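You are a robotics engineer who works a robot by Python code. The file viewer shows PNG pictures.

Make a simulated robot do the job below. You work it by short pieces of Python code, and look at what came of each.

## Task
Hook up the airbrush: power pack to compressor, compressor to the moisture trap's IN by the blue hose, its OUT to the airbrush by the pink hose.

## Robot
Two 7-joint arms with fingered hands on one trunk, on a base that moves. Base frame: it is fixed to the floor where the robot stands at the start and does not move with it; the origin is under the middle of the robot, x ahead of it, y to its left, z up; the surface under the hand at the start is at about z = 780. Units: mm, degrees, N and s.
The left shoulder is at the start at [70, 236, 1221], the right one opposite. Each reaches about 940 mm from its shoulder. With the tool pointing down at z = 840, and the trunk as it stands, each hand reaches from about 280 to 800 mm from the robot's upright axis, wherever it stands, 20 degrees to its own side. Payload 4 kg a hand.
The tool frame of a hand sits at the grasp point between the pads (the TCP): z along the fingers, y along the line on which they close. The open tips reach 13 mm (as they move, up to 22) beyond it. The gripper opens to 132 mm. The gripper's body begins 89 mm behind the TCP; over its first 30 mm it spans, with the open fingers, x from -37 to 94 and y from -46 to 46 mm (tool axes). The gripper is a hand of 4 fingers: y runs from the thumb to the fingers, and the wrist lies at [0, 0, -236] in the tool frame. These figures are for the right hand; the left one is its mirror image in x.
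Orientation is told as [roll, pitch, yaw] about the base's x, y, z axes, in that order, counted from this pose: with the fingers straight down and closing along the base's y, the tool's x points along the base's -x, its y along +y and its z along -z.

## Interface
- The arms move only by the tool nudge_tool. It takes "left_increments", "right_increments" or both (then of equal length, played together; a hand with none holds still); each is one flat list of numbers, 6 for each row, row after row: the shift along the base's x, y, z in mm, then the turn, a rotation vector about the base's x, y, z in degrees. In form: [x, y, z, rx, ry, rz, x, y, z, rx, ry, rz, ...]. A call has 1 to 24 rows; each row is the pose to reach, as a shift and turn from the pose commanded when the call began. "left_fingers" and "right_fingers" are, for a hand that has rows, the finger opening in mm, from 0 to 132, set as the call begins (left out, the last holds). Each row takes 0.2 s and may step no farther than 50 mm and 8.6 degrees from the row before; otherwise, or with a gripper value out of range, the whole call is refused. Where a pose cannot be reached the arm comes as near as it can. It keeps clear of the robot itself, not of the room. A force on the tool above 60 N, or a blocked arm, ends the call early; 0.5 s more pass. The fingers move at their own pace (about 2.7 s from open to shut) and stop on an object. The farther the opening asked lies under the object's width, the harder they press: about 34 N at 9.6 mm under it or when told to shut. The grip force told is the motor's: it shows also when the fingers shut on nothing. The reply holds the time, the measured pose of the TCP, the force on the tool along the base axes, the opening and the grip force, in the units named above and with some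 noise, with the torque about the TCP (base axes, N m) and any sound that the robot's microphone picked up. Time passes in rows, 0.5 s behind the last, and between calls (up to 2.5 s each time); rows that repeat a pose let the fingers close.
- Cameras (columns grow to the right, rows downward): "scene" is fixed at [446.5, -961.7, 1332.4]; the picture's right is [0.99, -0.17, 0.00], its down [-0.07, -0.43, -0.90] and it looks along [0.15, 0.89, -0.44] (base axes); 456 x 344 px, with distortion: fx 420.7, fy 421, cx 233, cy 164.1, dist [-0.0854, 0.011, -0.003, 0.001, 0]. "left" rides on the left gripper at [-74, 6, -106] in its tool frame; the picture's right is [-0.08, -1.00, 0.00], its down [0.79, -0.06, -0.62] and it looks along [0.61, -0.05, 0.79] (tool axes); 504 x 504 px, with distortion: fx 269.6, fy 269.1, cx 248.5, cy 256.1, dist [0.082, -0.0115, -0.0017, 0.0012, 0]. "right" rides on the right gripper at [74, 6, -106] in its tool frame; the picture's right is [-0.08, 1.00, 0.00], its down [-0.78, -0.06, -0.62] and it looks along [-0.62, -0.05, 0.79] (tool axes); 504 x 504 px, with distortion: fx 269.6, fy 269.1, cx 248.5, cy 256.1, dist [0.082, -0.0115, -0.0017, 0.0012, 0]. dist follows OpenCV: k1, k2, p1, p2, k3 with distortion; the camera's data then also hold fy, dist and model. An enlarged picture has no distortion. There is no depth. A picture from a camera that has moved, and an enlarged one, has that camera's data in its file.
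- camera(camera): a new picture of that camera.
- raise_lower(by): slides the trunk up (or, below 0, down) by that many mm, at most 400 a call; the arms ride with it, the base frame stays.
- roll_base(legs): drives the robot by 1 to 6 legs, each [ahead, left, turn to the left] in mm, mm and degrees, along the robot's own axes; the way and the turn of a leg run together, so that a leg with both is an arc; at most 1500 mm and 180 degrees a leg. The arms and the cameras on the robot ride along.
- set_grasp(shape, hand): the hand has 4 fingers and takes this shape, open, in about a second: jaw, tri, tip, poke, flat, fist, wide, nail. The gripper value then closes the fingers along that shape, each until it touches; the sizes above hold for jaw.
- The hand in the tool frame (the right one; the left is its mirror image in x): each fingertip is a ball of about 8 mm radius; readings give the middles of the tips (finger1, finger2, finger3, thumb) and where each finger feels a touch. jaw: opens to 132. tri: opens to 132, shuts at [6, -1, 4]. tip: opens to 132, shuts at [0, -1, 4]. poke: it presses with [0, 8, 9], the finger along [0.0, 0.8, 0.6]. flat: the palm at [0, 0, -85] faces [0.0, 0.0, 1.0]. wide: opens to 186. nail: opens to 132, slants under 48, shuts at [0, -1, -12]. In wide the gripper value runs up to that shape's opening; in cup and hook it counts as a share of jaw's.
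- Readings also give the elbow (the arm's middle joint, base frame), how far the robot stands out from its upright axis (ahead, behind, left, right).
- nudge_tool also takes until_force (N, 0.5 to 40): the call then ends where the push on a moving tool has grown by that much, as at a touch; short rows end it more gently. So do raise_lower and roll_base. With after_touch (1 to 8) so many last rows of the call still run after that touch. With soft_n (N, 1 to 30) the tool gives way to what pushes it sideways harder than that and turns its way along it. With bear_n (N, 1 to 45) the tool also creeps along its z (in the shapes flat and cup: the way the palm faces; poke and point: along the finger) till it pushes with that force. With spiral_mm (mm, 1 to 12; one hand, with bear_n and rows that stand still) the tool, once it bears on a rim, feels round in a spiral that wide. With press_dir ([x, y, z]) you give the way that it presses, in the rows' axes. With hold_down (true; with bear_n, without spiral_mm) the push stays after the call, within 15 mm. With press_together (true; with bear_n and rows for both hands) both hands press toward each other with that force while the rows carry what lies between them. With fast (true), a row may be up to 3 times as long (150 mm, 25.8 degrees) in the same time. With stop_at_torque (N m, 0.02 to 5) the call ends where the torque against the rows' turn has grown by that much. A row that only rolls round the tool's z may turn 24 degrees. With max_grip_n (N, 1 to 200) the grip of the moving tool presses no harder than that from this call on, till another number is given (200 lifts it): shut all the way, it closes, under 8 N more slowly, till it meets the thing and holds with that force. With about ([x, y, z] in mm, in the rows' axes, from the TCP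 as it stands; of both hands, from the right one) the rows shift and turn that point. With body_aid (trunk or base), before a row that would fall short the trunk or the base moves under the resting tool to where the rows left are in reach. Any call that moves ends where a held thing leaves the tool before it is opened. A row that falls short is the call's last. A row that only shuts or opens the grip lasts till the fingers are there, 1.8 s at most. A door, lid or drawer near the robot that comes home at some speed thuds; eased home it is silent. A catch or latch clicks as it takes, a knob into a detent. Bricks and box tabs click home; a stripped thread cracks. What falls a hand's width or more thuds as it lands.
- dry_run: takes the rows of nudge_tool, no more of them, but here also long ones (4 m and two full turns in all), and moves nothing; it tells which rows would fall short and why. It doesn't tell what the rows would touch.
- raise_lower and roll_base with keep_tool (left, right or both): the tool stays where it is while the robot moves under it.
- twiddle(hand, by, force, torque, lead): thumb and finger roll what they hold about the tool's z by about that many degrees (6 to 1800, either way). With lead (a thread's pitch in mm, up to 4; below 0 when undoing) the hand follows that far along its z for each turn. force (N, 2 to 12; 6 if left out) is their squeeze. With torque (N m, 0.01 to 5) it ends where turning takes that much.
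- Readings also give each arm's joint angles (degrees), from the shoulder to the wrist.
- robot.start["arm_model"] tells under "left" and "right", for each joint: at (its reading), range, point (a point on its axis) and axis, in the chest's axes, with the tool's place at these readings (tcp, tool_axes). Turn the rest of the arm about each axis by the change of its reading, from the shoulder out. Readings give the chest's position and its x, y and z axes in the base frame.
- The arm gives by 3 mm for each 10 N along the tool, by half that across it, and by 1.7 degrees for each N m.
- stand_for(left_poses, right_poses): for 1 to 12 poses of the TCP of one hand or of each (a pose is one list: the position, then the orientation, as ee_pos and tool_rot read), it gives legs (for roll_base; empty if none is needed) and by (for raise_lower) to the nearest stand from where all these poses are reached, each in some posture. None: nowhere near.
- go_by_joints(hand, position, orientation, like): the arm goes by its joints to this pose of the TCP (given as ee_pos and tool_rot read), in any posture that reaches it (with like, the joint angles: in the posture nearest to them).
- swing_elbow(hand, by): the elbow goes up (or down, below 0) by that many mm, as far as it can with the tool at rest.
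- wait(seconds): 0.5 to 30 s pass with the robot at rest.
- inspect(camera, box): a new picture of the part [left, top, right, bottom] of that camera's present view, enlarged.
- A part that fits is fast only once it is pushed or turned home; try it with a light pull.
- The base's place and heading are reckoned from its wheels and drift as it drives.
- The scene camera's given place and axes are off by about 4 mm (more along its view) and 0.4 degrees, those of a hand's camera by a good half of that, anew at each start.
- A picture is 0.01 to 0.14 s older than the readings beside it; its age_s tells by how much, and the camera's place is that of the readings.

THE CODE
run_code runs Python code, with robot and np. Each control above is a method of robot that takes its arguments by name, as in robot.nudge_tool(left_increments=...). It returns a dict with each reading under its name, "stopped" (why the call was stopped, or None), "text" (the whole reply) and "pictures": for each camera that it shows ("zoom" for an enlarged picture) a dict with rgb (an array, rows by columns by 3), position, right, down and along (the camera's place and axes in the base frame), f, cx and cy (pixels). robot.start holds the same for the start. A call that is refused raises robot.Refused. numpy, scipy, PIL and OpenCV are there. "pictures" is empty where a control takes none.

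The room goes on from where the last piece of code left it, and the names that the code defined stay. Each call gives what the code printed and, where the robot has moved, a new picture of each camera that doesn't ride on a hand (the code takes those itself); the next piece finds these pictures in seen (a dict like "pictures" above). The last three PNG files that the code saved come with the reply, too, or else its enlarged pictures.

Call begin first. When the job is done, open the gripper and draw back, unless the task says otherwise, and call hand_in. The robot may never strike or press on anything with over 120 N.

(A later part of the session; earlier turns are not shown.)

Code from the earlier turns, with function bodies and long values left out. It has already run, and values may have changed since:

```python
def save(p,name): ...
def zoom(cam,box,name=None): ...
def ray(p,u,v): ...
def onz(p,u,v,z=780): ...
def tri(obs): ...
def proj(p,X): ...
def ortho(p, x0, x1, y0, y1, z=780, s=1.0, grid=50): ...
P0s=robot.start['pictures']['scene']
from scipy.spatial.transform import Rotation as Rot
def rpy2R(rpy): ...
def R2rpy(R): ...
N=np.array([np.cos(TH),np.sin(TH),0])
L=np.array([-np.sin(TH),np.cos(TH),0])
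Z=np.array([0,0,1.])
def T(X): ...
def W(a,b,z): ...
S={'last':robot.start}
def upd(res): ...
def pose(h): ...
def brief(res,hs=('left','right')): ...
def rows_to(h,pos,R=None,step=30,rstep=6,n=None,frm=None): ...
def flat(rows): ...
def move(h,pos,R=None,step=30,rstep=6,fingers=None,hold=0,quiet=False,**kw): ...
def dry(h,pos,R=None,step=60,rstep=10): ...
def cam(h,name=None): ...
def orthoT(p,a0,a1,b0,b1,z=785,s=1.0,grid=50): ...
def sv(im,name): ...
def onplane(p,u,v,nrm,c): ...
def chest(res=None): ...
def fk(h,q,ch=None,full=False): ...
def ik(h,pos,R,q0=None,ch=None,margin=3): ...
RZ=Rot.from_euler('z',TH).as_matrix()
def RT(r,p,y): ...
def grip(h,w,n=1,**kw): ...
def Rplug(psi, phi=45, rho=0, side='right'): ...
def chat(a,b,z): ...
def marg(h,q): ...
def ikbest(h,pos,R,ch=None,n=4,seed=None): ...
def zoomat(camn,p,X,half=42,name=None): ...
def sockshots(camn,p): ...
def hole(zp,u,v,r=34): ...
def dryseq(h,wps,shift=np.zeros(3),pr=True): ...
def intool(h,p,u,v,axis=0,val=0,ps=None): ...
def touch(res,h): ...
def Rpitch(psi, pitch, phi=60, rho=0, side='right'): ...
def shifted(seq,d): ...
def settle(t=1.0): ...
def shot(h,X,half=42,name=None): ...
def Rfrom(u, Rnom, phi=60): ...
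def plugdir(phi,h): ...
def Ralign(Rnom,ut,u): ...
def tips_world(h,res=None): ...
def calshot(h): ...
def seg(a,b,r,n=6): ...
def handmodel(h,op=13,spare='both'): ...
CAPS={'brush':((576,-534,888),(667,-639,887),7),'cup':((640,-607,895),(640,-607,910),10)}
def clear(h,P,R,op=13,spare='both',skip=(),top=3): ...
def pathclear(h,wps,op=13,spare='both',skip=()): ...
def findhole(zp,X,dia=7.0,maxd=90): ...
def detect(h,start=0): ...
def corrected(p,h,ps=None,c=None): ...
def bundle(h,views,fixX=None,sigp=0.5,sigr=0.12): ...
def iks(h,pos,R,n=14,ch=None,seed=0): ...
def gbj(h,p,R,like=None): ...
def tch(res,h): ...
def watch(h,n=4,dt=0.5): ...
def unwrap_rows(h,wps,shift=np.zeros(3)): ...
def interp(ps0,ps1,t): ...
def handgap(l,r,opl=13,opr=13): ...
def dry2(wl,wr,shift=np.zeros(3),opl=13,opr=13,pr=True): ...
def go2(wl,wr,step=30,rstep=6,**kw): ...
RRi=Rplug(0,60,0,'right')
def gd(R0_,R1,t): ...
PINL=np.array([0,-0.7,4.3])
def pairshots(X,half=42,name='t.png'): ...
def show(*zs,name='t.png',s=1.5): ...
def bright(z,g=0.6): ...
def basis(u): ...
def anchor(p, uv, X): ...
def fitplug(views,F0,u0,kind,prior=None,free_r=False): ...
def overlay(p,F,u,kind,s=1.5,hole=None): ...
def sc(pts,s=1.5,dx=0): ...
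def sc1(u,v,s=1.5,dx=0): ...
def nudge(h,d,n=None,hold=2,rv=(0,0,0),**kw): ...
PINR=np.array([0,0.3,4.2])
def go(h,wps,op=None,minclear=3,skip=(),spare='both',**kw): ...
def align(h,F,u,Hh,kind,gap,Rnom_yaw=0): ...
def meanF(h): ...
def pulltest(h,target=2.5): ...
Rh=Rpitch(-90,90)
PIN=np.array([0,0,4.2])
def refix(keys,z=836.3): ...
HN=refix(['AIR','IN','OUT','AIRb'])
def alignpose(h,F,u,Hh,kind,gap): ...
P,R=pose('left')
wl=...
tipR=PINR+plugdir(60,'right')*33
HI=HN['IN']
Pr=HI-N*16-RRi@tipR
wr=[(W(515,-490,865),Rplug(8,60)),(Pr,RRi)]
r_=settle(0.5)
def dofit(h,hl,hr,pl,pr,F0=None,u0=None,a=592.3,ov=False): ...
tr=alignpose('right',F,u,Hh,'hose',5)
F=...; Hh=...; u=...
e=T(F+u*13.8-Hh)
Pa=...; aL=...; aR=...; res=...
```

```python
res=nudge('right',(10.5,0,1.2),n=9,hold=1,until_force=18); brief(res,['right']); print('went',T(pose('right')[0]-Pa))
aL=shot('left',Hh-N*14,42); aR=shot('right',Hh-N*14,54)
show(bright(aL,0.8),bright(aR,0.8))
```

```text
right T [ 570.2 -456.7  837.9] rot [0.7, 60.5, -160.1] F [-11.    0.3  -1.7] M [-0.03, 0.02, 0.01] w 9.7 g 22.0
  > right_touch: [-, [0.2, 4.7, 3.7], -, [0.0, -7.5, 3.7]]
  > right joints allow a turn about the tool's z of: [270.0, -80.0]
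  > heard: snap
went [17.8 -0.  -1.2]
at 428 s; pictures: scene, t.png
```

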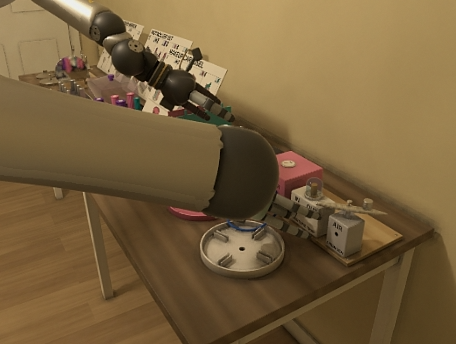

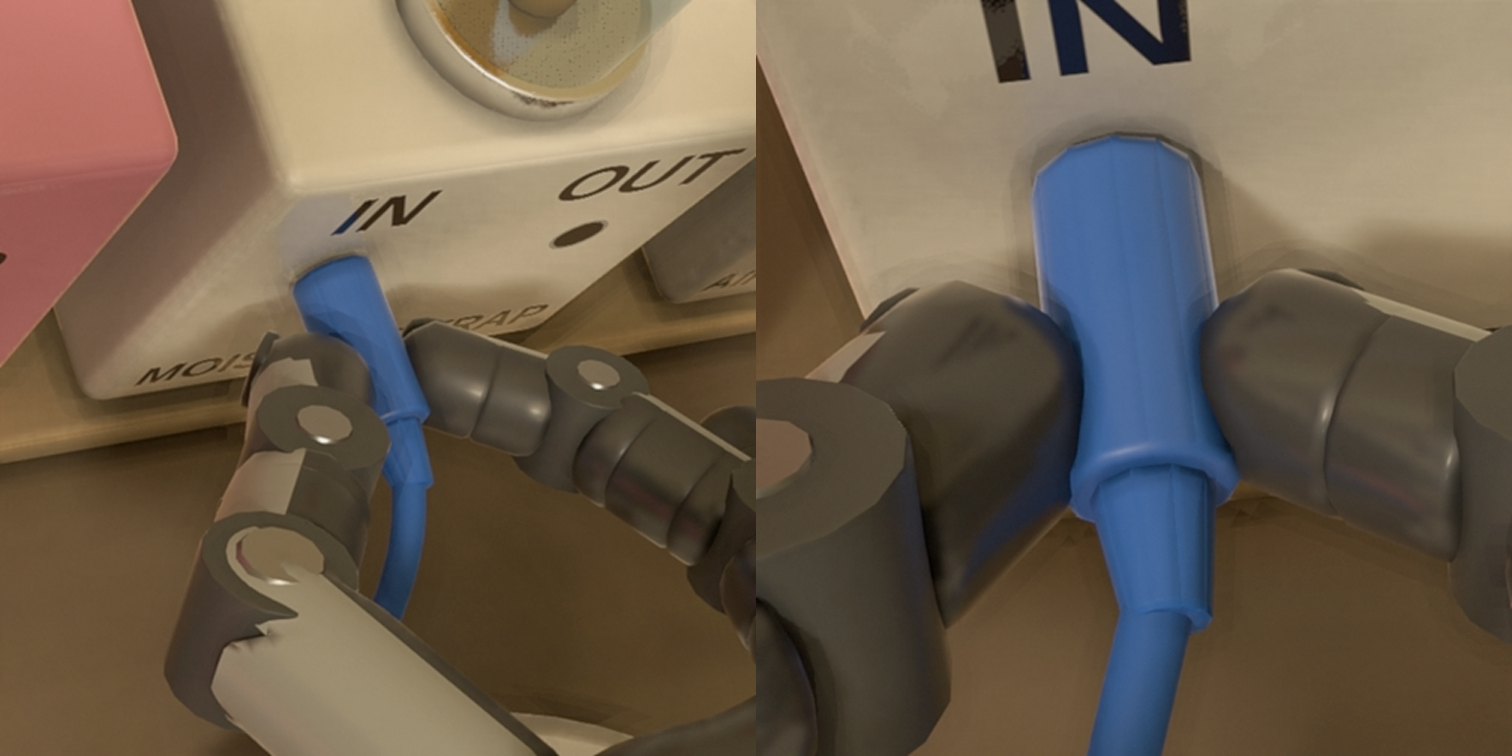

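```python
pulltest('right')
res=grip('right',24,max_grip_n=200); brief(res,['right'])
P,R=pose('right')
wr=[(P+W(-32,0,18),R),(W(505,-465,900),R),(W(490,-480,960),R)]
print(pathclear('right',wr,25))
go('right',wr,minclear=-5,step=12)
cam('left','a.png'); cam('right','b.png');
```

```text
F [-3.4  1.1 -1.4] pos [ 569.8 -456.8  837.8] []
F [ 2.9  1.6 -1. ] pos [ 569.8 -457.3  839.7] []
right T [ 569.2 -458.4  839.8] rot [0.5, 60.7, -160.5] F [-0.1 -0.6 -0.9] M [0.03, 0.02, -0.01] w 23.6 g 0.1
  > left_mean force: [-0.14, 0.03, -0.19]
  > right_mean force: [-0.29, 0.54, -0.36]
  > right joints allow a turn about the tool's z of: [270.0, -80.0]
[('brush', 8, 37), ('brush', 16, 36), ('brush', 56, 36)]
right T [ 491.5 -479.6  960.1] rot [0.4, 60.8, -160.5] F [-0.5 -0.2 -0.4] M [0.01, 0.0, -0.03] w 23.1 g 0.1
  > right joints allow a turn about the tool's z of: [360.0, -110.0]
at 437 s; pictures: scene, a.png, b.png
```

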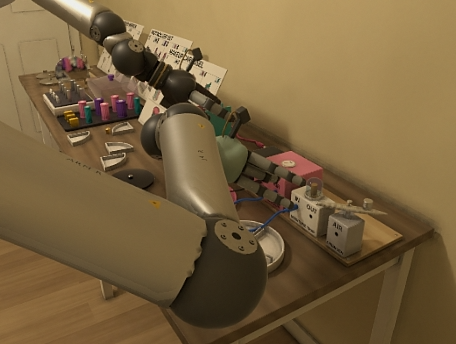

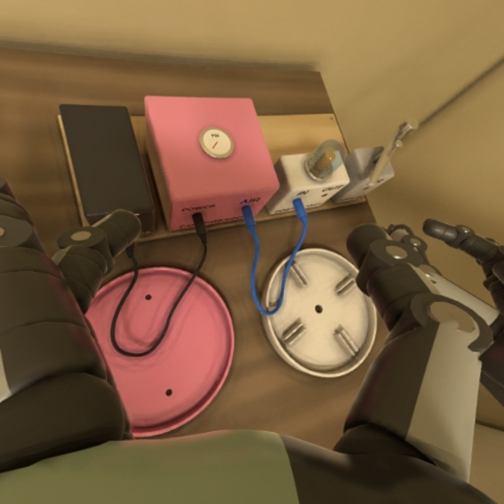

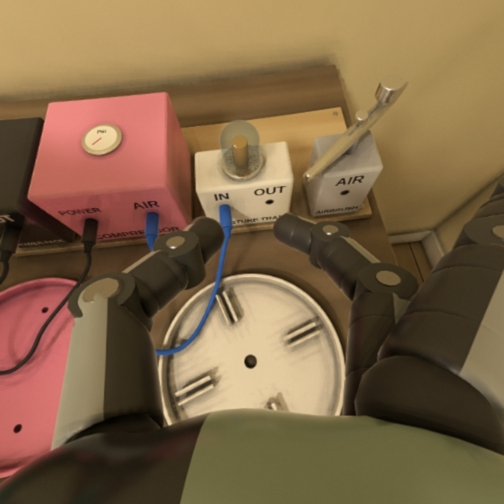

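```python
CAPS['plug3']=((593,-382,836),(557,-382,836),6.5); CAPS['plug4']=((593,-457,836),(557,-457,836),6.5)
CAPS['hose4']=((557,-457,836),(490,-440,820),3.5); CAPS['hose3']=((557,-382,836),(490,-385,815),3.5)
print(T(S['last']['chest position']),T(S['last']['right_elbow']))
go('left',[(W(470,-260,1160),RT(0,-15,10))])
go('right',[(W(460,-600,1060),Rplug(-10,55)),(W(430,-760,1080),Rplug(-35,50))])
gbj('right',W(330,-800,1070),RT(-20,-10,0),[151,56,-140,123,-80,5,54])
res=upd(robot.roll_base(legs=[[0,140,0],[232,0,0]])); brief(res); print(T(res['chest position']),res['robot x, y, heading'])
upd(robot.set_grasp(shape='nail',hand='left'))
q1=cam('left','a.png')
```

```text
[-134.9 -381.1 1239.5] [ 186.9 -797.6 1079. ]
left T [ 471.  -261.9 1159.1] rot [-0.1, -15.2, 32.6] F [-0.7 -0.1 -0.5] M [0.0, -0.01, 0.0] w 97.6 g 0.1
  > left joints allow a turn about the tool's z of: [80.0, -280.0]
right T [ 429.5 -759.6 1080.1] rot [-0.2, 49.9, 167.4] F [ 0.1  0.3 -0.4] M [0.02, -0.02, -0.02] w 23.1 g 0.0
  > right joints allow a turn about the tool's z of: [240.0, -100.0]
right T [ 329.9 -800.2 1070.6] rot [-20.2, -10.0, 22.5] F [ 1.   0.5 -0.8] M [-0.01, 0.0, -0.03] w 23.1 g 0.0
[149.9, 52.9, -143.0, 122.7, -84.5, 7.2, 56.7] [  69.7 -880.9 1421.1]
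left T [ 696.9 -120.1 1157.8] rot [-0.1, -14.8, 32.7] F [-0.4  0.3 -0.5] M [0.01, 0.0, 0.02] w 97.6 g 0.1
right T [ 558.3 -659.6 1070.3] rot [-20.1, -9.8, 22.8] F [ 0.4 -0.1 -1.2] M [0.0, 0.0, -0.02] w 23.1 g 0.0
[  92.6 -241.2 1240.5] [171.2, -188.3, 23.2]
at 453 s; pictures: scene, a.png
```

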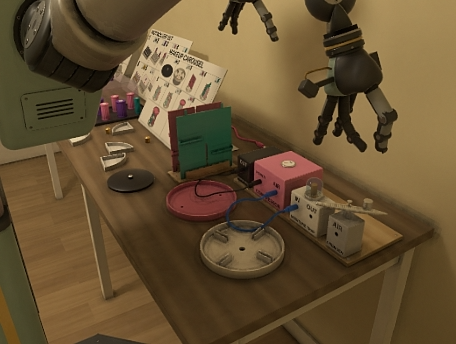

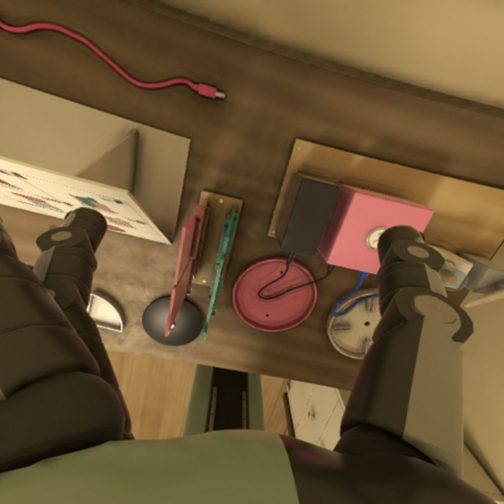

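```python
X,e=tri([(P0s,226,68),(q1,131,192)]); print('card corner',T(X),e)
print('plate corner',T(onz(q1,190,139,782)),'pink',[T(onz(q1,u,v,786.5)) for u,v in [(225,96),(216,94),(199,89)]])
zk=zoom('left',[90,150,190,250],'z1.png')
RLp=Rplug(95,0,4,'left')
wl=[(W(740,-110,1120),RT(0,-10,50)),(W(775,-90,1020),RLp),(W(788,-70,900),RLp),(W(788,-45,830),RLp),(W(788,-45,775),RLp)]
dryseq('left',wl); print(pathclear('left',wl,24,skip=('table',)))
```

```text
card corner [ 675.6  -24.9 1049.5] [2.38, 2.38]
plate corner [718.  -22.1 782. ] pink [array([791.3, -66.1, 786.5]), array([790.2, -52.1, 786.5]), array([789.7, -25.8, 786.5])]
left hand would fall short: row 5 (row 5: joint 3 at its end (1 is at the shoulder); short by 56.0 mm and 0.0 degrees; another posture of the arm reaches the last pose; with body_aid the robot looks for a place from which the rows are in reach)
[('card1.00', 62, 36), ('wall', 21, 65), ('wall', 8, 65), ('wall', 8, 65), ('card', -8, 37)]
at 453 s; pictures: scene, z1.png
```

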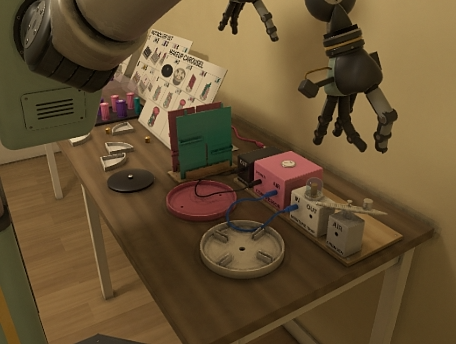

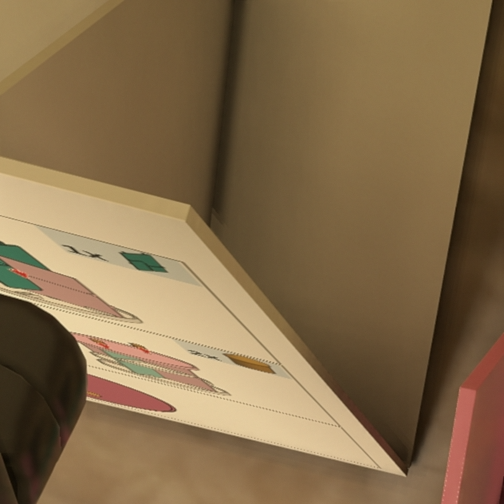

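```python
res=upd(robot.raise_lower(by=-45))
RLp=Rplug(93,0,2.5,'left')
wl=[(W(740,-110,1100),RT(0,-10,50)),(W(775,-90,1000),RLp),(W(788,-70,900),RLp),(W(788,-43,840),RLp)]
print(dryseq('left',wl+[(W(788,-43,772),RLp)]))
def armgap(h):
    pts=fk(h,S['last'][h+'_joint angles'],full=True)[2]; a,b=T(pts[3]),T(pts[4])
    Q=a+(b-a)*np.linspace(0,1,40)[:,None]; c=np.array([676,-25,1050.]); d=Q-c; d[:,1]=np.minimum(d[:,1],0)
    print('elbow',a,'j5',b,'axis to card top',round(np.linalg.norm(d,axis=1).min()))
grip('left',24)
go('left',wl[:3]); armgap('left')
go('left',wl[3:],step=12,until_force=5); armgap('left')
q1=cam('left','a.png'); zoom('scene',[150,0,310,160],'z.png');
```

```text
every row is in reach
True
left T [786.2 -69.9 899.2] rot [2.5, 0.1, 115.6] F [-0.6  0.  -0.5] M [-0.03, 0.04, 0.0] w 23.7 g 0.0
  > left joints allow a turn about the tool's z of: [130.0, -240.0]
elbow [ 497.9  -18.5 1253.2] j5 [ 756.1 -114.2 1192.4] axis to card top 171
left T [789.  -43.6 838.5] rot [2.5, 0.2, 115.7] F [0.3 0.2 0.3] M [0.0, 0.02, -0.01] w 23.7 g 0.0
  > left joints allow a turn about the tool's z of: [130.0, -230.0]
elbow [ 502.    -8.1 1210.5] j5 [ 762.2  -85.2 1134. ] axis to card top 113
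at 467 s; pictures: scene, a.png, z.png
```

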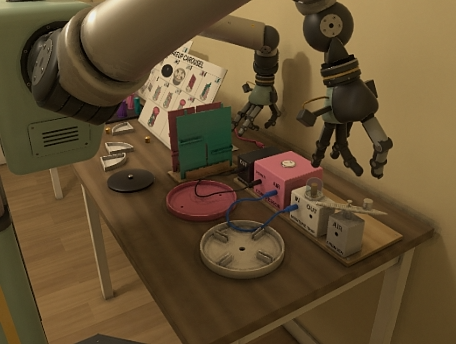

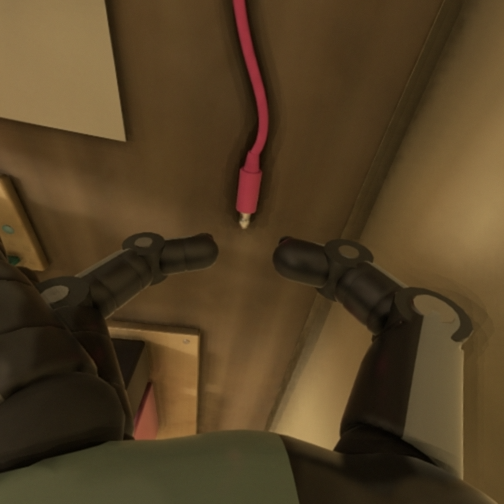

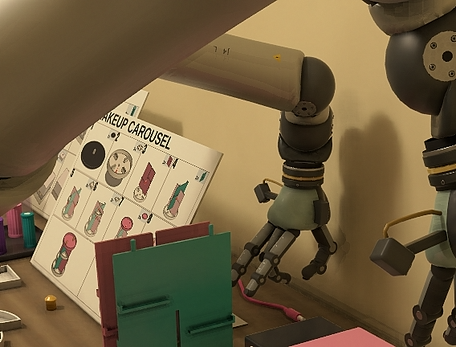

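```python
print([T(onz(q1,u,v,786.5)) for u,v in [(244,227),(246,209),(251,172)]])
go('left',[(W(788,-41,802),RLp)],step=10,until_force=5,skip=('table','card')); armgap('left')
settle(0.5)
zp3=zoom('left',[180,160,320,300],'z2.png'); print(T(pose('left')[0])); zoom('scene',[170,20,310,126],'z.png');
```

```text
[array([787.6, -69.1, 786.5]), array([787.2, -55.1, 786.5]), array([787.1, -30.2, 786.5])]
left T [787.1 -40.9 802.1] rot [2.3, -0.1, 115.7] F [-0.1  0.   0. ] M [-0.01, 0.01, -0.01] w 23.7 g 0.0
  > left joints allow a turn about the tool's z of: [130.0, -230.0]
elbow [ 502.2   -9.1 1186.7] j5 [ 760.3  -81.1 1098.9] axis to card top 83
[787.1 -41.1 802.1]
at 470 s; pictures: scene, z2.png, z.png
```

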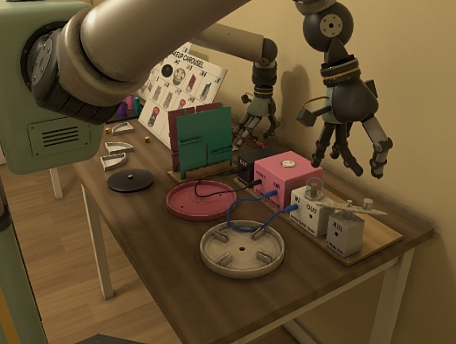

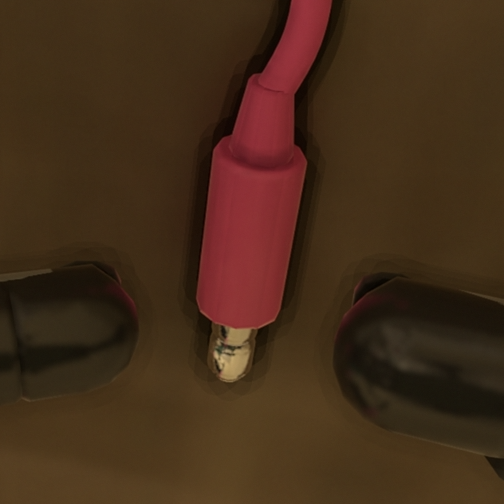

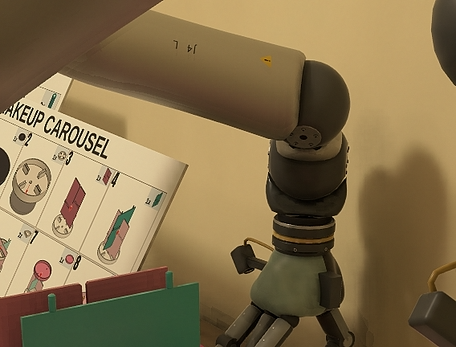

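```python
pp=[onz(zp3,u,v,786.5) for u,v in [(229,372),(238,308),(259,158)]]; print([T(x) for x in pp])
C=(pp[1]+pp[2])/2; a_,b_,_=T(C)
res=move('left',W(a_-1,b_+0.5,786),RLp,step=5,until_force=4,quiet=True)
res=move('left',W(a_-1,b_+0.5,772),RLp,step=2,until_force=3); touch(res,'left'); armgap('left')
res=grip('left',0,n=6,max_grip_n=5,bear_n=3); brief(res,['left']); touch(res,'left')
p,R=pose('left')
res=move('left',p+W(0,0,25),R,step=8,hold=1); touch(res,'left')
zp3=zoom('left',[180,190,320,330],'z1.png')
```

```text
[array([788.1, -69.2, 786.5]), array([787.9, -56.2, 786.5]), array([787.6, -30.3, 786.5])]
STOPPED: stopped in row 8 (left hand): the force on the tool changed by as much as was asked; the commanded pose now lies on the row's line, as far along as the tool got
left T [786.3 -42.7 777.4] rot [2.6, 0.1, 115.5] F [-0.3  0.2  1.2] M [0.0, -0.05, 0.03] w 23.8 g 0.1
  > left_touch: [-, -, -, [0.2, -22.1, -2.8]]
  > left joints allow a turn about the tool's z of: [130.0, -230.0]
  > stopped in row 8 (left hand): the force on the tool changed by as much as was asked; the commanded pose now lies on the row's line, as far along as the tool got
['left_fingertips: [[-22.5, 101.5, -12.5], [-0.5, 19.9, -11.1], [22.9, 102.8, -11.2], [-0.4, -21.4, -13.5]]', 'left_touch: [-, -, -, [0.2, -22.1, -2.8]]']
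elbow [ 501.   -16.8 1166.6] j5 [ 758.5  -83.2 1072.7] axis to card top 64
left T [783.5 -42.4 778.4] rot [3.3, -0.1, 115.6] F [-2.2 -0.8  3.8] M [-0.06, 0.36, -0.02] w 9.0 g 4.6
  > left_mean force: [-1.06, -0.92, 4.58]
  > left_touch: [[-22.8, 93.1, 1.1], [0.4, 4.7, -10.9], [23.3, 90.5, 4.0], [0.4, -8.2, -12.5]]
  > right_mean force: [0.08, -0.16, -0.07]
  > left joints allow a turn about the tool's z of: [130.0, -230.0]
['left_fingertips: [[-22.7, 93.1, -4.6], [-0.2, 10.9, -11.4], [22.9, 90.4, -3.3], [0.0, -16.6, -12.9]]', 'left_touch: [[-22.8, 93.1, 1.1], [0.4, 4.7, -10.9], [23.3, 90.5, 4.0], [0.4, -8.2, -12.5]]']
left T [785.5 -41.9 801.6] rot [2.6, 0.0, 115.6] F [ 1.4 -0.1 -0.5] M [0.0, 0.03, -0.02] w 8.9 g 4.7
  > left_touch: [-, [-0.1, 5.2, -11.1], -, [0.0, -8.1, -12.4]]
  > left joints allow a turn about the tool's z of: [130.0, -230.0]
['left_fingertips: [[-23.2, 82.4, 1.4], [-0.2, 10.9, -11.4], [22.8, 89.9, -1.9], [0.0, -16.6, -12.9]]', 'left_touch: [-, [-0.1, 5.2, -11.1], -, [0.0, -8.1, -12.4]]']
at 477 s; pictures: scene, z1.png
```

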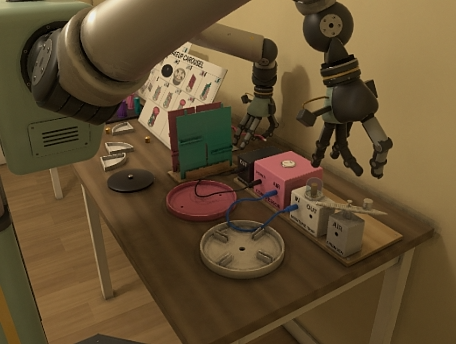

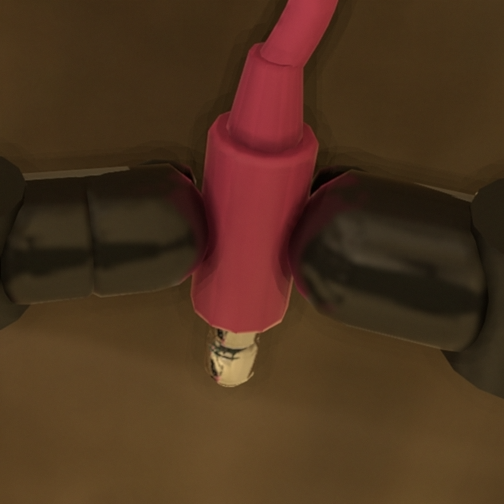

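```python
RL=Rplug(90,0,0,'left')
go('left',[(W(786,-42,900),RL),(W(783,-35,1010),RL)],step=18,skip=('table','card'),max_grip_n=7,fingers=0)
res=upd(robot.raise_lower(by=245)); brief(res); print(T(res['chest position']))
zoom('scene',[170,0,330,160],'z.png')
go('left',[(W(770,-150,1255),RL),(W(740,-265,1260),Rplug(80,5,0,'left'))],step=15)
cam('left','a.png');
```

```text
left T [ 781.1  -33.3 1011.1] rot [0.1, 0.1, 112.5] F [-0.2  0.6  0. ] M [0.0, -0.03, 0.02] w 8.6 g 7.0
  > left_touch: [-, [-0.7, 5.8, -11.3], -, [-0.2, -8.3, -12.4]]
  > left joints allow a turn about the tool's z of: [120.0, -230.0]
left T [ 783.3  -32.7 1256.5] rot [0.1, 0.1, 112.5] F [-0.4  0.8 -1.2] M [-0.01, 0.03, 0.02] w 8.7 g 7.3
right T [ 557.5 -659.8 1269.1] rot [-20.1, -9.8, 22.8] F [-0.9  0.  -0.4] M [-0.02, -0.01, -0.01] w 23.1 g 0.3
  > left_touch: [-, [0.3, 5.4, -11.0], -, [0.3, -8.4, -12.4]]
[  91.8 -241.9 1436.2]
left hand would fall short: row 2 (row 2: the arm would meet the robot's body; short by 16.0 mm and 2.0 degrees; no clear posture reaches the last pose from here; it does with the base 100.0 mm ahead and 0.0 to the left; it does with the tool turned by [3.0, -15.0, -1.0] degrees about the base axes; with body_aid the robot looks for a place from which the rows are in reach)
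Traceback (most recent call last):
  File "code115", line 6, in <module>
    go('left',[(W(770,-150,1255),RL),(W(740,-265,1260),Rplug(80,5,0,'left'))],step=15)
    ~~^^^^^^^^^^^^^^^^^^^^^^^^^^^^^^^^^^^^^^^^^^^^^^^^^^^^^^^^^^^^^^^^^^^^^^^^^^^^^^^^
  File "code77", line 7, in go
    return _go(h,wps,**kw)
  File "code25", line 4, in go
    dryseq(h,wps); raise RuntimeError('not in reach')
                   ^^^^^^^^^^^^^^^^^^^^^^^^^^^^^^^^^^
RuntimeError: not in reach
at 485 s; pictures: scene, z.png
```

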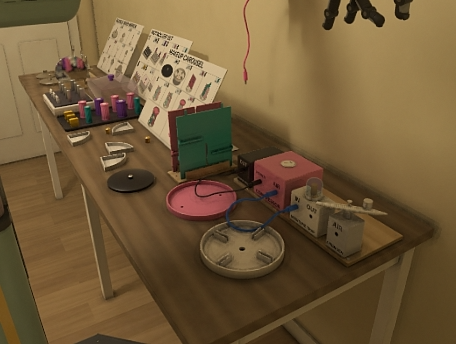

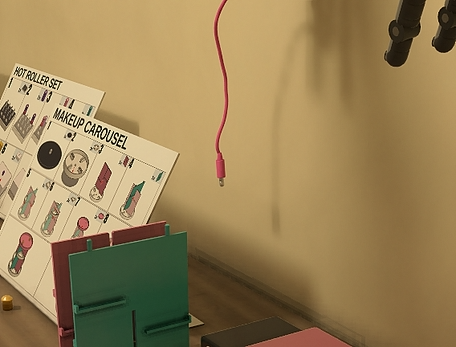

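```python
wl=[(W(770,-130,1258),Rplug(75,8,0,'left')),(W(745,-240,1265),Rplug(40,15,0,'left')),(W(720,-270,1270),Rplug(10,15,0,'left'))]
go('left',wl,step=18,rstep=4)
q2=cam('left','a.png'); q1=cam('right','b.png')
```

```text
left T [ 719.7 -268.9 1268.2] rot [0.0, -14.9, 32.8] F [0.  0.3 0. ] M [-0.02, 0.02, 0.0] w 8.1 g 6.9
  > left_touch: [-, [-0.9, 4.8, -10.7], -, [0.0, -8.5, -12.2]]
  > left joints allow a turn about the tool's z of: [100.0, -270.0]
at 495 s; pictures: scene, a.png, b.png
```

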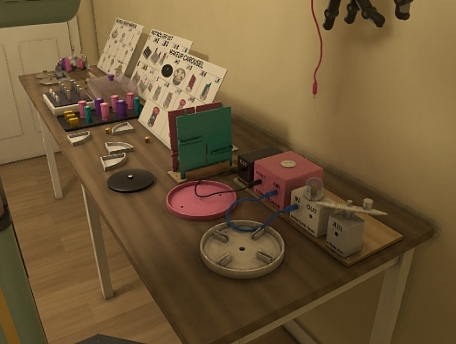

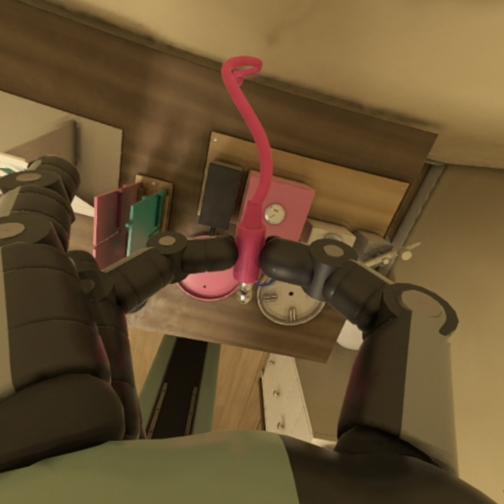

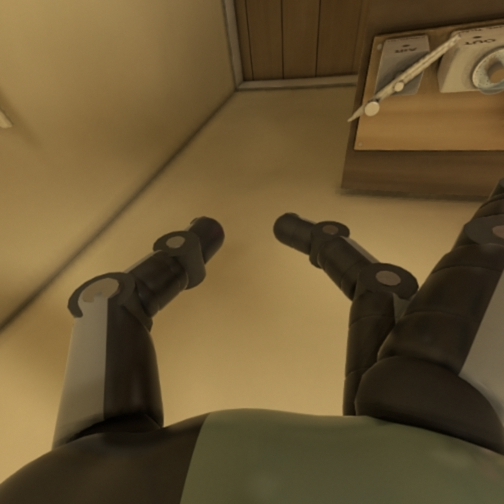

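```python
print('cab foot',[T(onz(q2,u,v,0)) for u,v in [(262,380),(264,430)]])
zc_=zoom('left',[235,335,335,435],'z1.png')
for rho in (25,30,35,40):
    print(rho,clear('left',W(571,-505,839),Rplug(0,60,rho,'left'),13,'both',top=5))
print(clear('right',W(571,-582,839),Rplug(0,60,0),13,'both',top=5))
def chat2(a,b,z,th): 
    Rz_=RZ@Rot.from_euler('z',th,degrees=True).as_matrix(); return (W(a,b,z)+Rz_@np.array([5,0,0]),Rz_)
for st in [(-138,-387,1240,0),(-138,-440,1240,0),(-138,-440,1240,-7),(-138,-440,1240,-12)]:
    ch=chat2(*st); off=0 if st[1]==-387 else -124
    for h,p,R,q0 in [('left',W(571,-381+off,839),Rplug(4,56,32,'left'),[79,-14,-119,57,-75,-55,-113]),('right',W(515,-550+off,882),Rplug(22+st[3],60,st[3]),[95,49,-139,110,15,-35,-170]),('right',W(571,-457+off,839),Rplug(-3,60),[75,28,-114,97,-9,-67,-150])]:
        q,e=ik(h,p,R,q0,ch,margin=1); print(st,h,np.round(q),round(e,1))
```

```text
cab foot [array([-670.7, -756. ,    0. ]), array([-1134.8,  -900.5,     0. ])]
25 [('trap', 9, 0), ('dome', 12, 36), ('plug4', 14, 21), ('hose4', 15, 22), ('comp', 24, 44)]
30 [('dome', 8, 36), ('trap', 9, 0), ('plug4', 17, 21), ('hose4', 19, 22), ('comp', 25, 20)]
35 [('dome', 5, 36), ('trap', 9, 0), ('plug4', 21, 21), ('hose4', 24, 22), ('comp', 26, 20)]
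40 [('dome', 2, 36), ('trap', 9, 0), ('plug4', 22, 0), ('hose4', 27, 3), ('comp', 28, 20)]
[('stand', 9, 0), ('brush', 29, 14), ('table', 33, 20), ('trap', 34, 13), ('board', 39, 0)]
(-138, -387, 1240, 0) left [  79.  -14. -121.   54.  -70.  -54. -117.] 0.0
(-138, -387, 1240, 0) right [  94.   46. -139.  109.   15.  -36. -171.] 0.0
(-138, -387, 1240, 0) right [  72.   24. -109.   89.  -13.  -65. -150.] 0.0
(-138, -440, 1240, 0) left [  71.  -22. -110.   37.  -60.  -62. -137.] 0.0
(-138, -440, 1240, 0) right [ 100.   52. -146.  108.   17.  -27. -171.] 4.1
(-138, -440, 1240, 0) right [  77.   32. -116.   94.   -7.  -60. -151.] 0.0
(-138, -440, 1240, -7) left [  76.  -17. -119.   44.  -73.  -53. -116.] 0.0
(-138, -440, 1240, -7) right [  93.   45. -136.  104.   13.  -29. -163.] 0.0
(-138, -440, 1240, -7) right [  76.   23. -114.   87.   -8.  -57. -152.] 0.0
(-138, -440, 1240, -12) left [  77.  -10. -118.   51.  -79.  -54. -108.] 0.0
(-138, -440, 1240, -12) right [  90.   38. -131.  100.   10.  -30. -156.] 0.0
(-138, -440, 1240, -12) right [  75.   16. -113.   82.   -9.  -54. -154.] 0.0
at 497 s; pictures: z1.png
```

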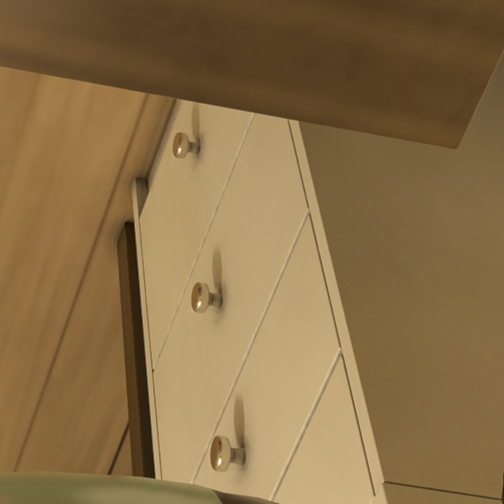

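```python
res=upd(robot.roll_base(legs=[[-232,0,0],[0,-198,0],[0,0,-8]])); brief(res); print(T(res['chest position']),res['robot x, y, heading'])
go('left',[(W(420,-500,1292),Rplug(-8,15,0,'left'))],step=15)
print(S['last']['left_joint angles'])
wr=[(W(350,-800,1150),Rpitch(-135,50)),(W(440,-700,1050),Rpitch(-100,75)),(W(460,-600,990),Rh)]
print(pathclear('right',wr,40))
go('right',wr,fingers=40,max_grip_n=200); print(S['last']['right_joint angles'])
q1=cam('right','b.png');q2=cam('left','a.png')
```

```text
STOPPED: stopped in leg 2: the robot was blocked (the scanner: something stands in the base's way); the commanded pose is now the measured one
left T [ 496.8 -453.5 1268.8] rot [-0.1, -14.9, 32.8] F [-0.4  0.7  0.5] M [0.01, 0.0, 0.0] w 8.0 g 6.9
right T [ 335.  -844.1 1269.2] rot [-20.2, -9.8, 23.1] F [-0.1  0.  -0.5] M [0.03, 0.01, 0.03] w 23.1 g 0.1
  > left_touch: [-, [0.2, 5.3, -11.6], -, [0.4, -8.0, -11.2]]
  > stops so far: 1
  > stopped in leg 2: the robot was blocked (the scanner: something stands in the base's way); the commanded pose is now the measured one
[-132.4 -430.4 1437.5] [32.5, -447.5, 23.7]
left T [ 419.  -500.7 1292.1] rot [-0.1, -14.9, 14.6] F [-0.8  0.1  0.3] M [-0.03, 0.04, 0.0] w 8.0 g 7.1
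  > left_touch: [-, [0.0, 4.4, -11.3], -, [0.7, -8.0, -11.4]]
  > left joints allow a turn about the tool's z of: [90.0, -270.0]
  > stops so far: 1
[132.3, -3.6, -117.0, 88.6, -59.0, 27.9, -94.7]
[('table', 363, 20), ('cup', 221, 10), ('brush', 131, 10)]
right T [ 458.5 -600.   989.8] rot [0.0, -29.7, 112.5] F [-0.8 -0.5  0.2] M [0.04, 0.01, 0.01] w 38.5 g 0.1
  > left_touch: [-, [1.2, 4.5, -10.8], -, [-0.1, -7.9, -11.0]]
  > right joints allow a turn about the tool's z of: [240.0, -140.0]
  > stops so far: 1
[87.6, 40.4, -119.2, 79.3, -37.9, 25.0, -42.9]
at 516 s; pictures: scene, b.png, a.png
```

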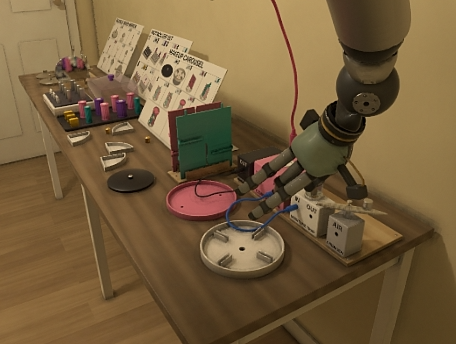

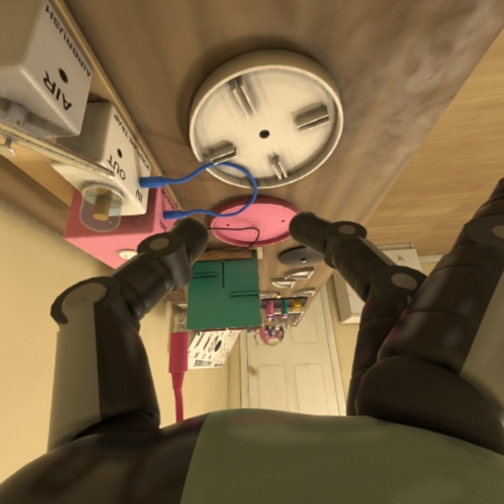

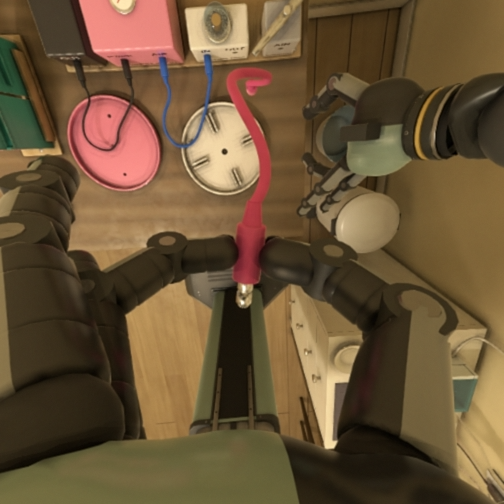

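```python
res=upd(robot.roll_base(legs=[[0,18,0],[0,0,-10]])); brief(res); print(T(res['chest position']),res['robot x, y, heading'])
wl=[(W(400,-540,1270),Rplug(-10,10,0,'left'))]
wr=[(W(455,-640,990),Rh)]
print(dry2(wl,wr,opr=40)); go2(wl,wr,step=10,rstep=3)
settle(1)
q1=cam('right','b.png');q2=cam('left','a.png')
```

```text
left T [ 397.4 -578.9 1291.6] rot [-0.3, -15.1, 4.7] F [-0.8 -0.3 -0.4] M [-0.03, -0.01, -0.01] w 7.9 g 6.7
right T [ 419.5 -683.1  988.8] rot [0.1, -29.8, 102.2] F [-0.2 -0.6 -0.5] M [-0.03, 0.0, 0.02] w 38.5 g 0.1
  > left_touch: [-, [0.5, 4.5, -9.6], -, [1.3, -8.4, -11.1]]
  > stops so far: 1
[-132.  -415.1 1439.7] [27.9, -432.1, 13.5]
every row is in reach
gap,dist [(155, 302)]
L [('dome', 377, 36)]
R [('brush', 154, 10)]
True
left T [ 399.6 -538.9 1269.4] rot [0.1, -10.3, 12.3] F [ 0.3 -0.6 -0.5] M [-0.01, 0.02, 0.03] w 7.9 g 7.1
right T [ 454.8 -641.4  990.6] rot [0.1, -30.1, 112.5] F [ 0.3 -0.5 -0.8] M [0.01, 0.02, -0.01] w 38.5 g 0.0
  > left_touch: [-, [-0.1, 5.5, -10.6], -, [0.8, -8.0, -11.1]]
  > left joints allow a turn about the tool's z of: [100.0, -270.0]
  > right joints allow a turn about the tool's z of: [250.0, -140.0]
  > stops so far: 1
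[129.8, -0.5, -118.3, 90.3, -61.3, 29.2, -90.3] [87.4, 28.0, -121.4, 65.9, -39.6, 34.9, -49.7]
at 525 s; pictures: scene, b.png, a.png
```

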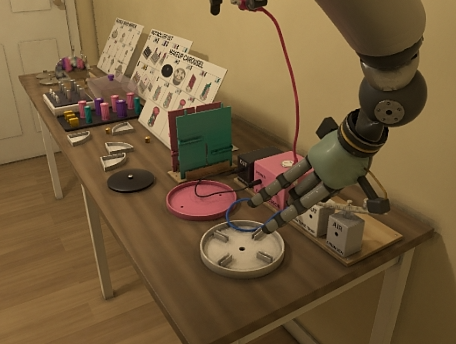

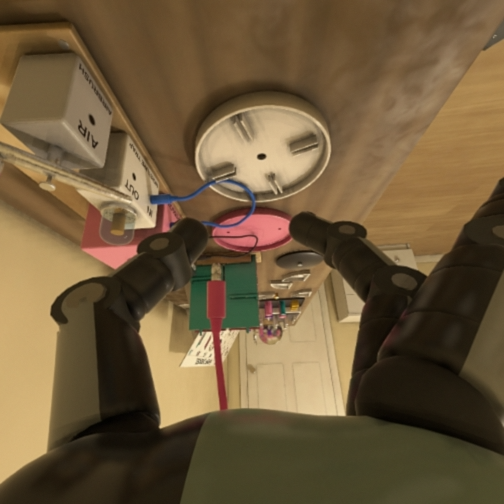

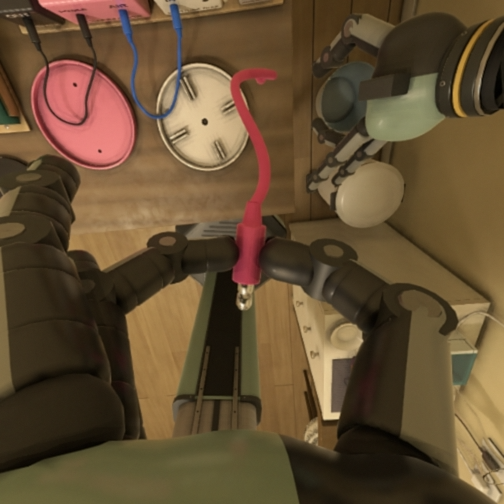

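```python
XA,e=tri([(corrected(q1,'right',pose('right')),216,300),(q2,261,79)]); print(T(XA),e)
b1=shot('right',XA,50); b2=shot('left',XA)
show(b1,b2,s=1.5)
```

```text
[ 484.3 -565.3 1003.1] [0.41, 0.41]
at 526 s; pictures: t.png
```

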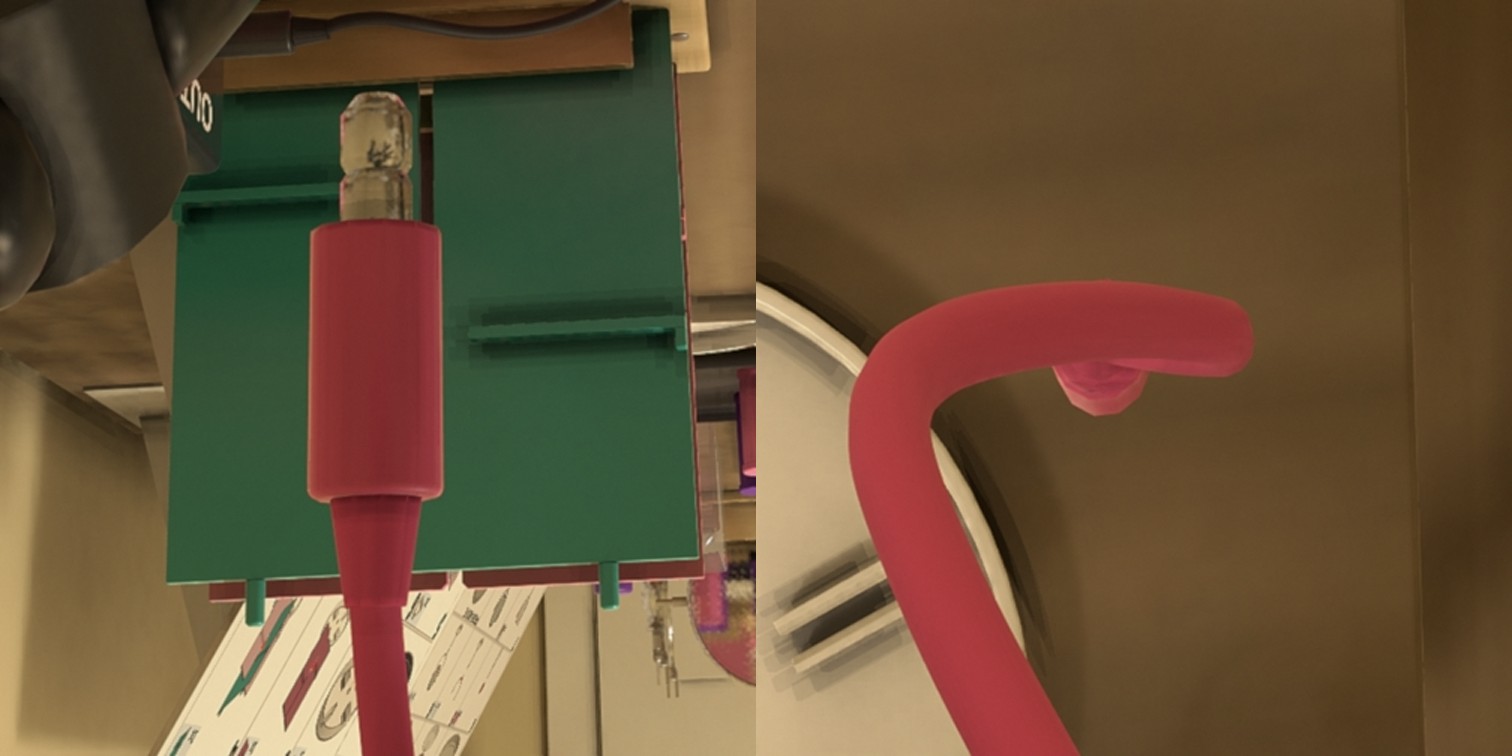

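```python
C0=W(470,-555,0)
def lp(psi): return (C0-Rot.from_euler('z',psi,degrees=True).as_matrix()@N*82+Z*1268,Rplug(psi,10,0,'left'))
wl=[lp(-35),lp(-60),lp(-88)]
print([round(handgap(x,pose('right'),13,40)) for x in wl])
go('left',wl,step=8,rstep=5); print(S['last']['left_joint angles'])
settle(1.5)
q1=cam('right');q2=cam('left','a.png')
XA=W(470,-555,1002)
b1=shot('right',XA,60); b2=shot('left',XA,50)
show(b1,b2,s=1.5)
```

```text
[192, 216, 216]
left T [ 467.1 -472.  1267.4] rot [-0.1, -9.9, -65.9] F [ 0.3 -0.5  0.3] M [0.05, 0.02, -0.01] w 7.9 g 7.0
  > left_touch: [-, [-0.5, 5.7, -10.7], -, [1.3, -7.6, -10.4]]
  > left joints allow a turn about the tool's z of: [0.0, -360.0]
  > stops so far: 1
[133.1, 6.5, -139.0, 85.7, -35.8, 45.1, -172.6]
at 533 s; pictures: scene, a.png, t.png
```

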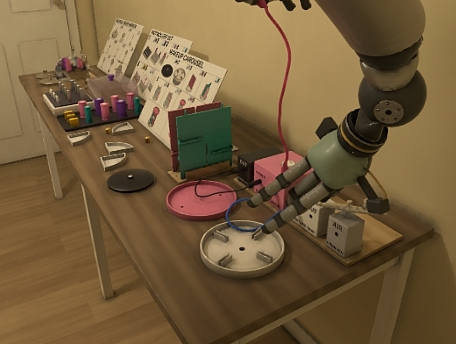

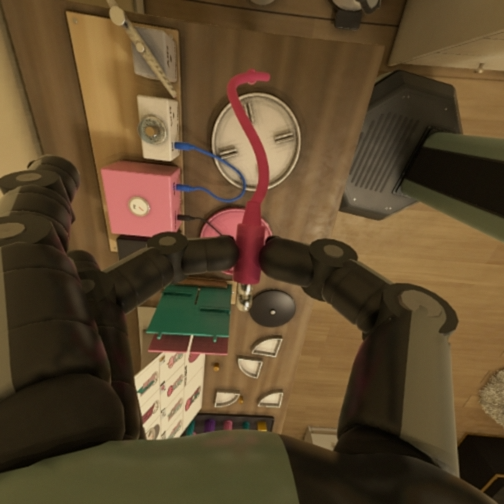

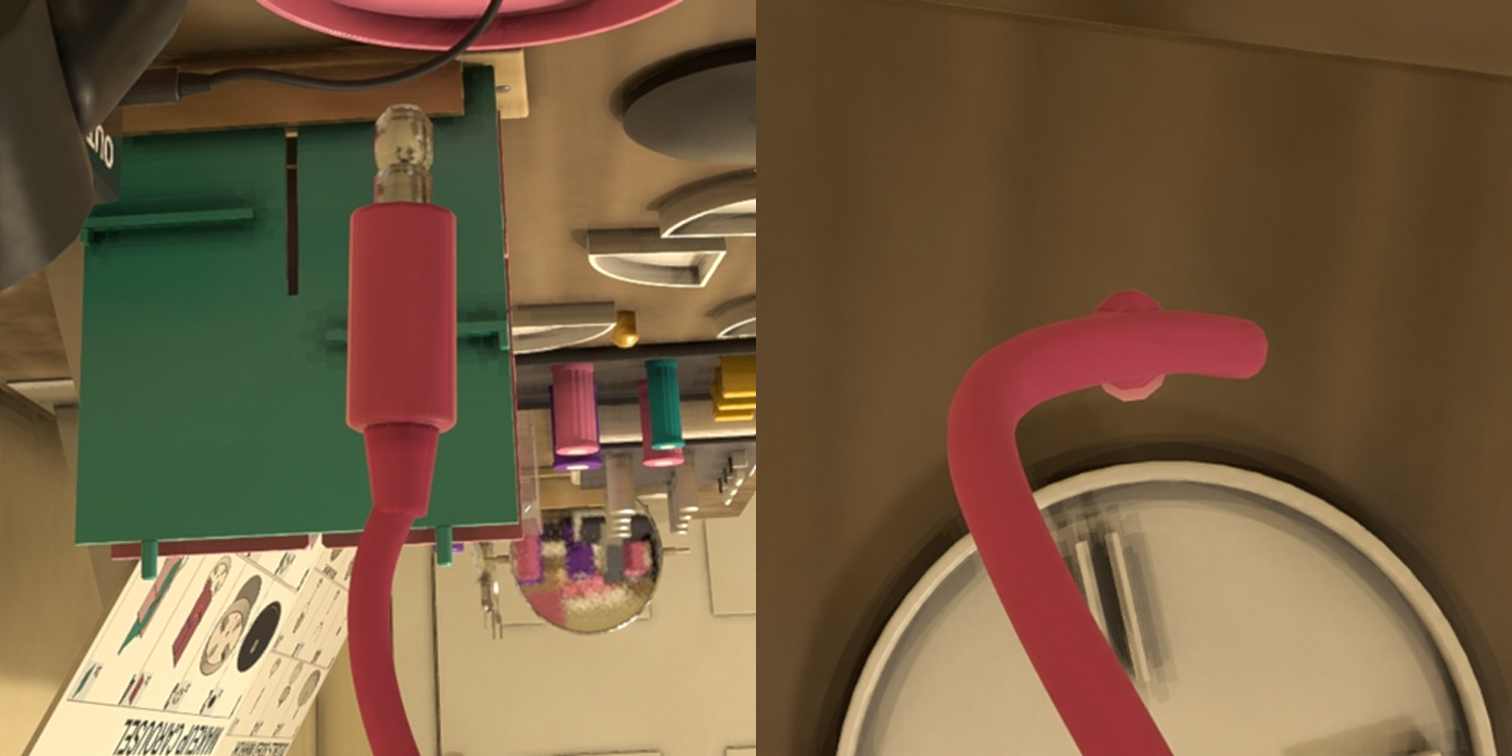

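```python
b1c=corrected(b1,'right')
Xm,e=tri([(b1c,*sc1(402,426)),(b2,*sc1(1129,337,dx=756))]); print(T(Xm),e)
ptsA=[onplane(b1c,*sc1(u,v),L,Xm@L) for u,v in [(404,106),(403,212),(402,426),(400,513)]]; print([T(x) for x in ptsA])
uA=ptsA[0]-ptsA[3]; uA/=np.linalg.norm(uA); print(RZ.T@uA)
Rg=Ralign(Rh,plugdir(60,'right'),uA); G=ptsA[1]-uA*19.5; Pg=G-Rg@PIN+W(0,-3,0); print(T(Pg))
go('right',[(Pg+W(0,-35,0),Rg)],step=25)
move('right',Pg,Rg,step=8,hold=4,fingers=26,quiet=True); move('right',Pg,Rg,hold=3)
zg=zoom('right',[182,160,322,300]); zl=shot('left',G,half=42)
show(zg,zl)
```

```text
[ 468.9 -558.5 1010.8] [2.02, 2.02]
[array([ 465.5, -558.5,  970.7]), array([ 466. , -558.5,  984.6]), array([ 466.9, -558.5, 1010.8]), array([ 467.4, -558.5, 1020.8])]
[-3.89600010e-02 -1.76916531e-15 -9.99240771e-01]
[ 466.9 -563.6 1007.8]
right T [ 466.5 -600.2 1007.9] rot [2.3, -29.7, 111.3] F [0.3 0.6 0.4] M [0.04, 0.01, -0.02] w 38.5 g 0.0
  > left_touch: [-, [-0.2, 5.2, -10.3], -, [0.5, -8.0, -9.8]]
  > right joints allow a turn about the tool's z of: [250.0, -150.0]
  > stops so far: 1
right T [ 465.6 -564.6 1009. ] rot [2.2, -30.2, 111.4] F [ 0.1 -0.  -0.2] M [-0.02, 0.02, 0.02] w 26.1 g 0.1
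  > left_mean force: [-0.01, 0.38, -0.22]
  > left_touch: [-, [0.4, 5.4, -9.5], -, [1.2, -8.1, -10.0]]
  > right_mean force: [-0.04, -0.26, 0.05]
  > right joints allow a turn about the tool's z of: [250.0, -150.0]
  > stops so far: 1
at 537 s; pictures: scene, t.png
```

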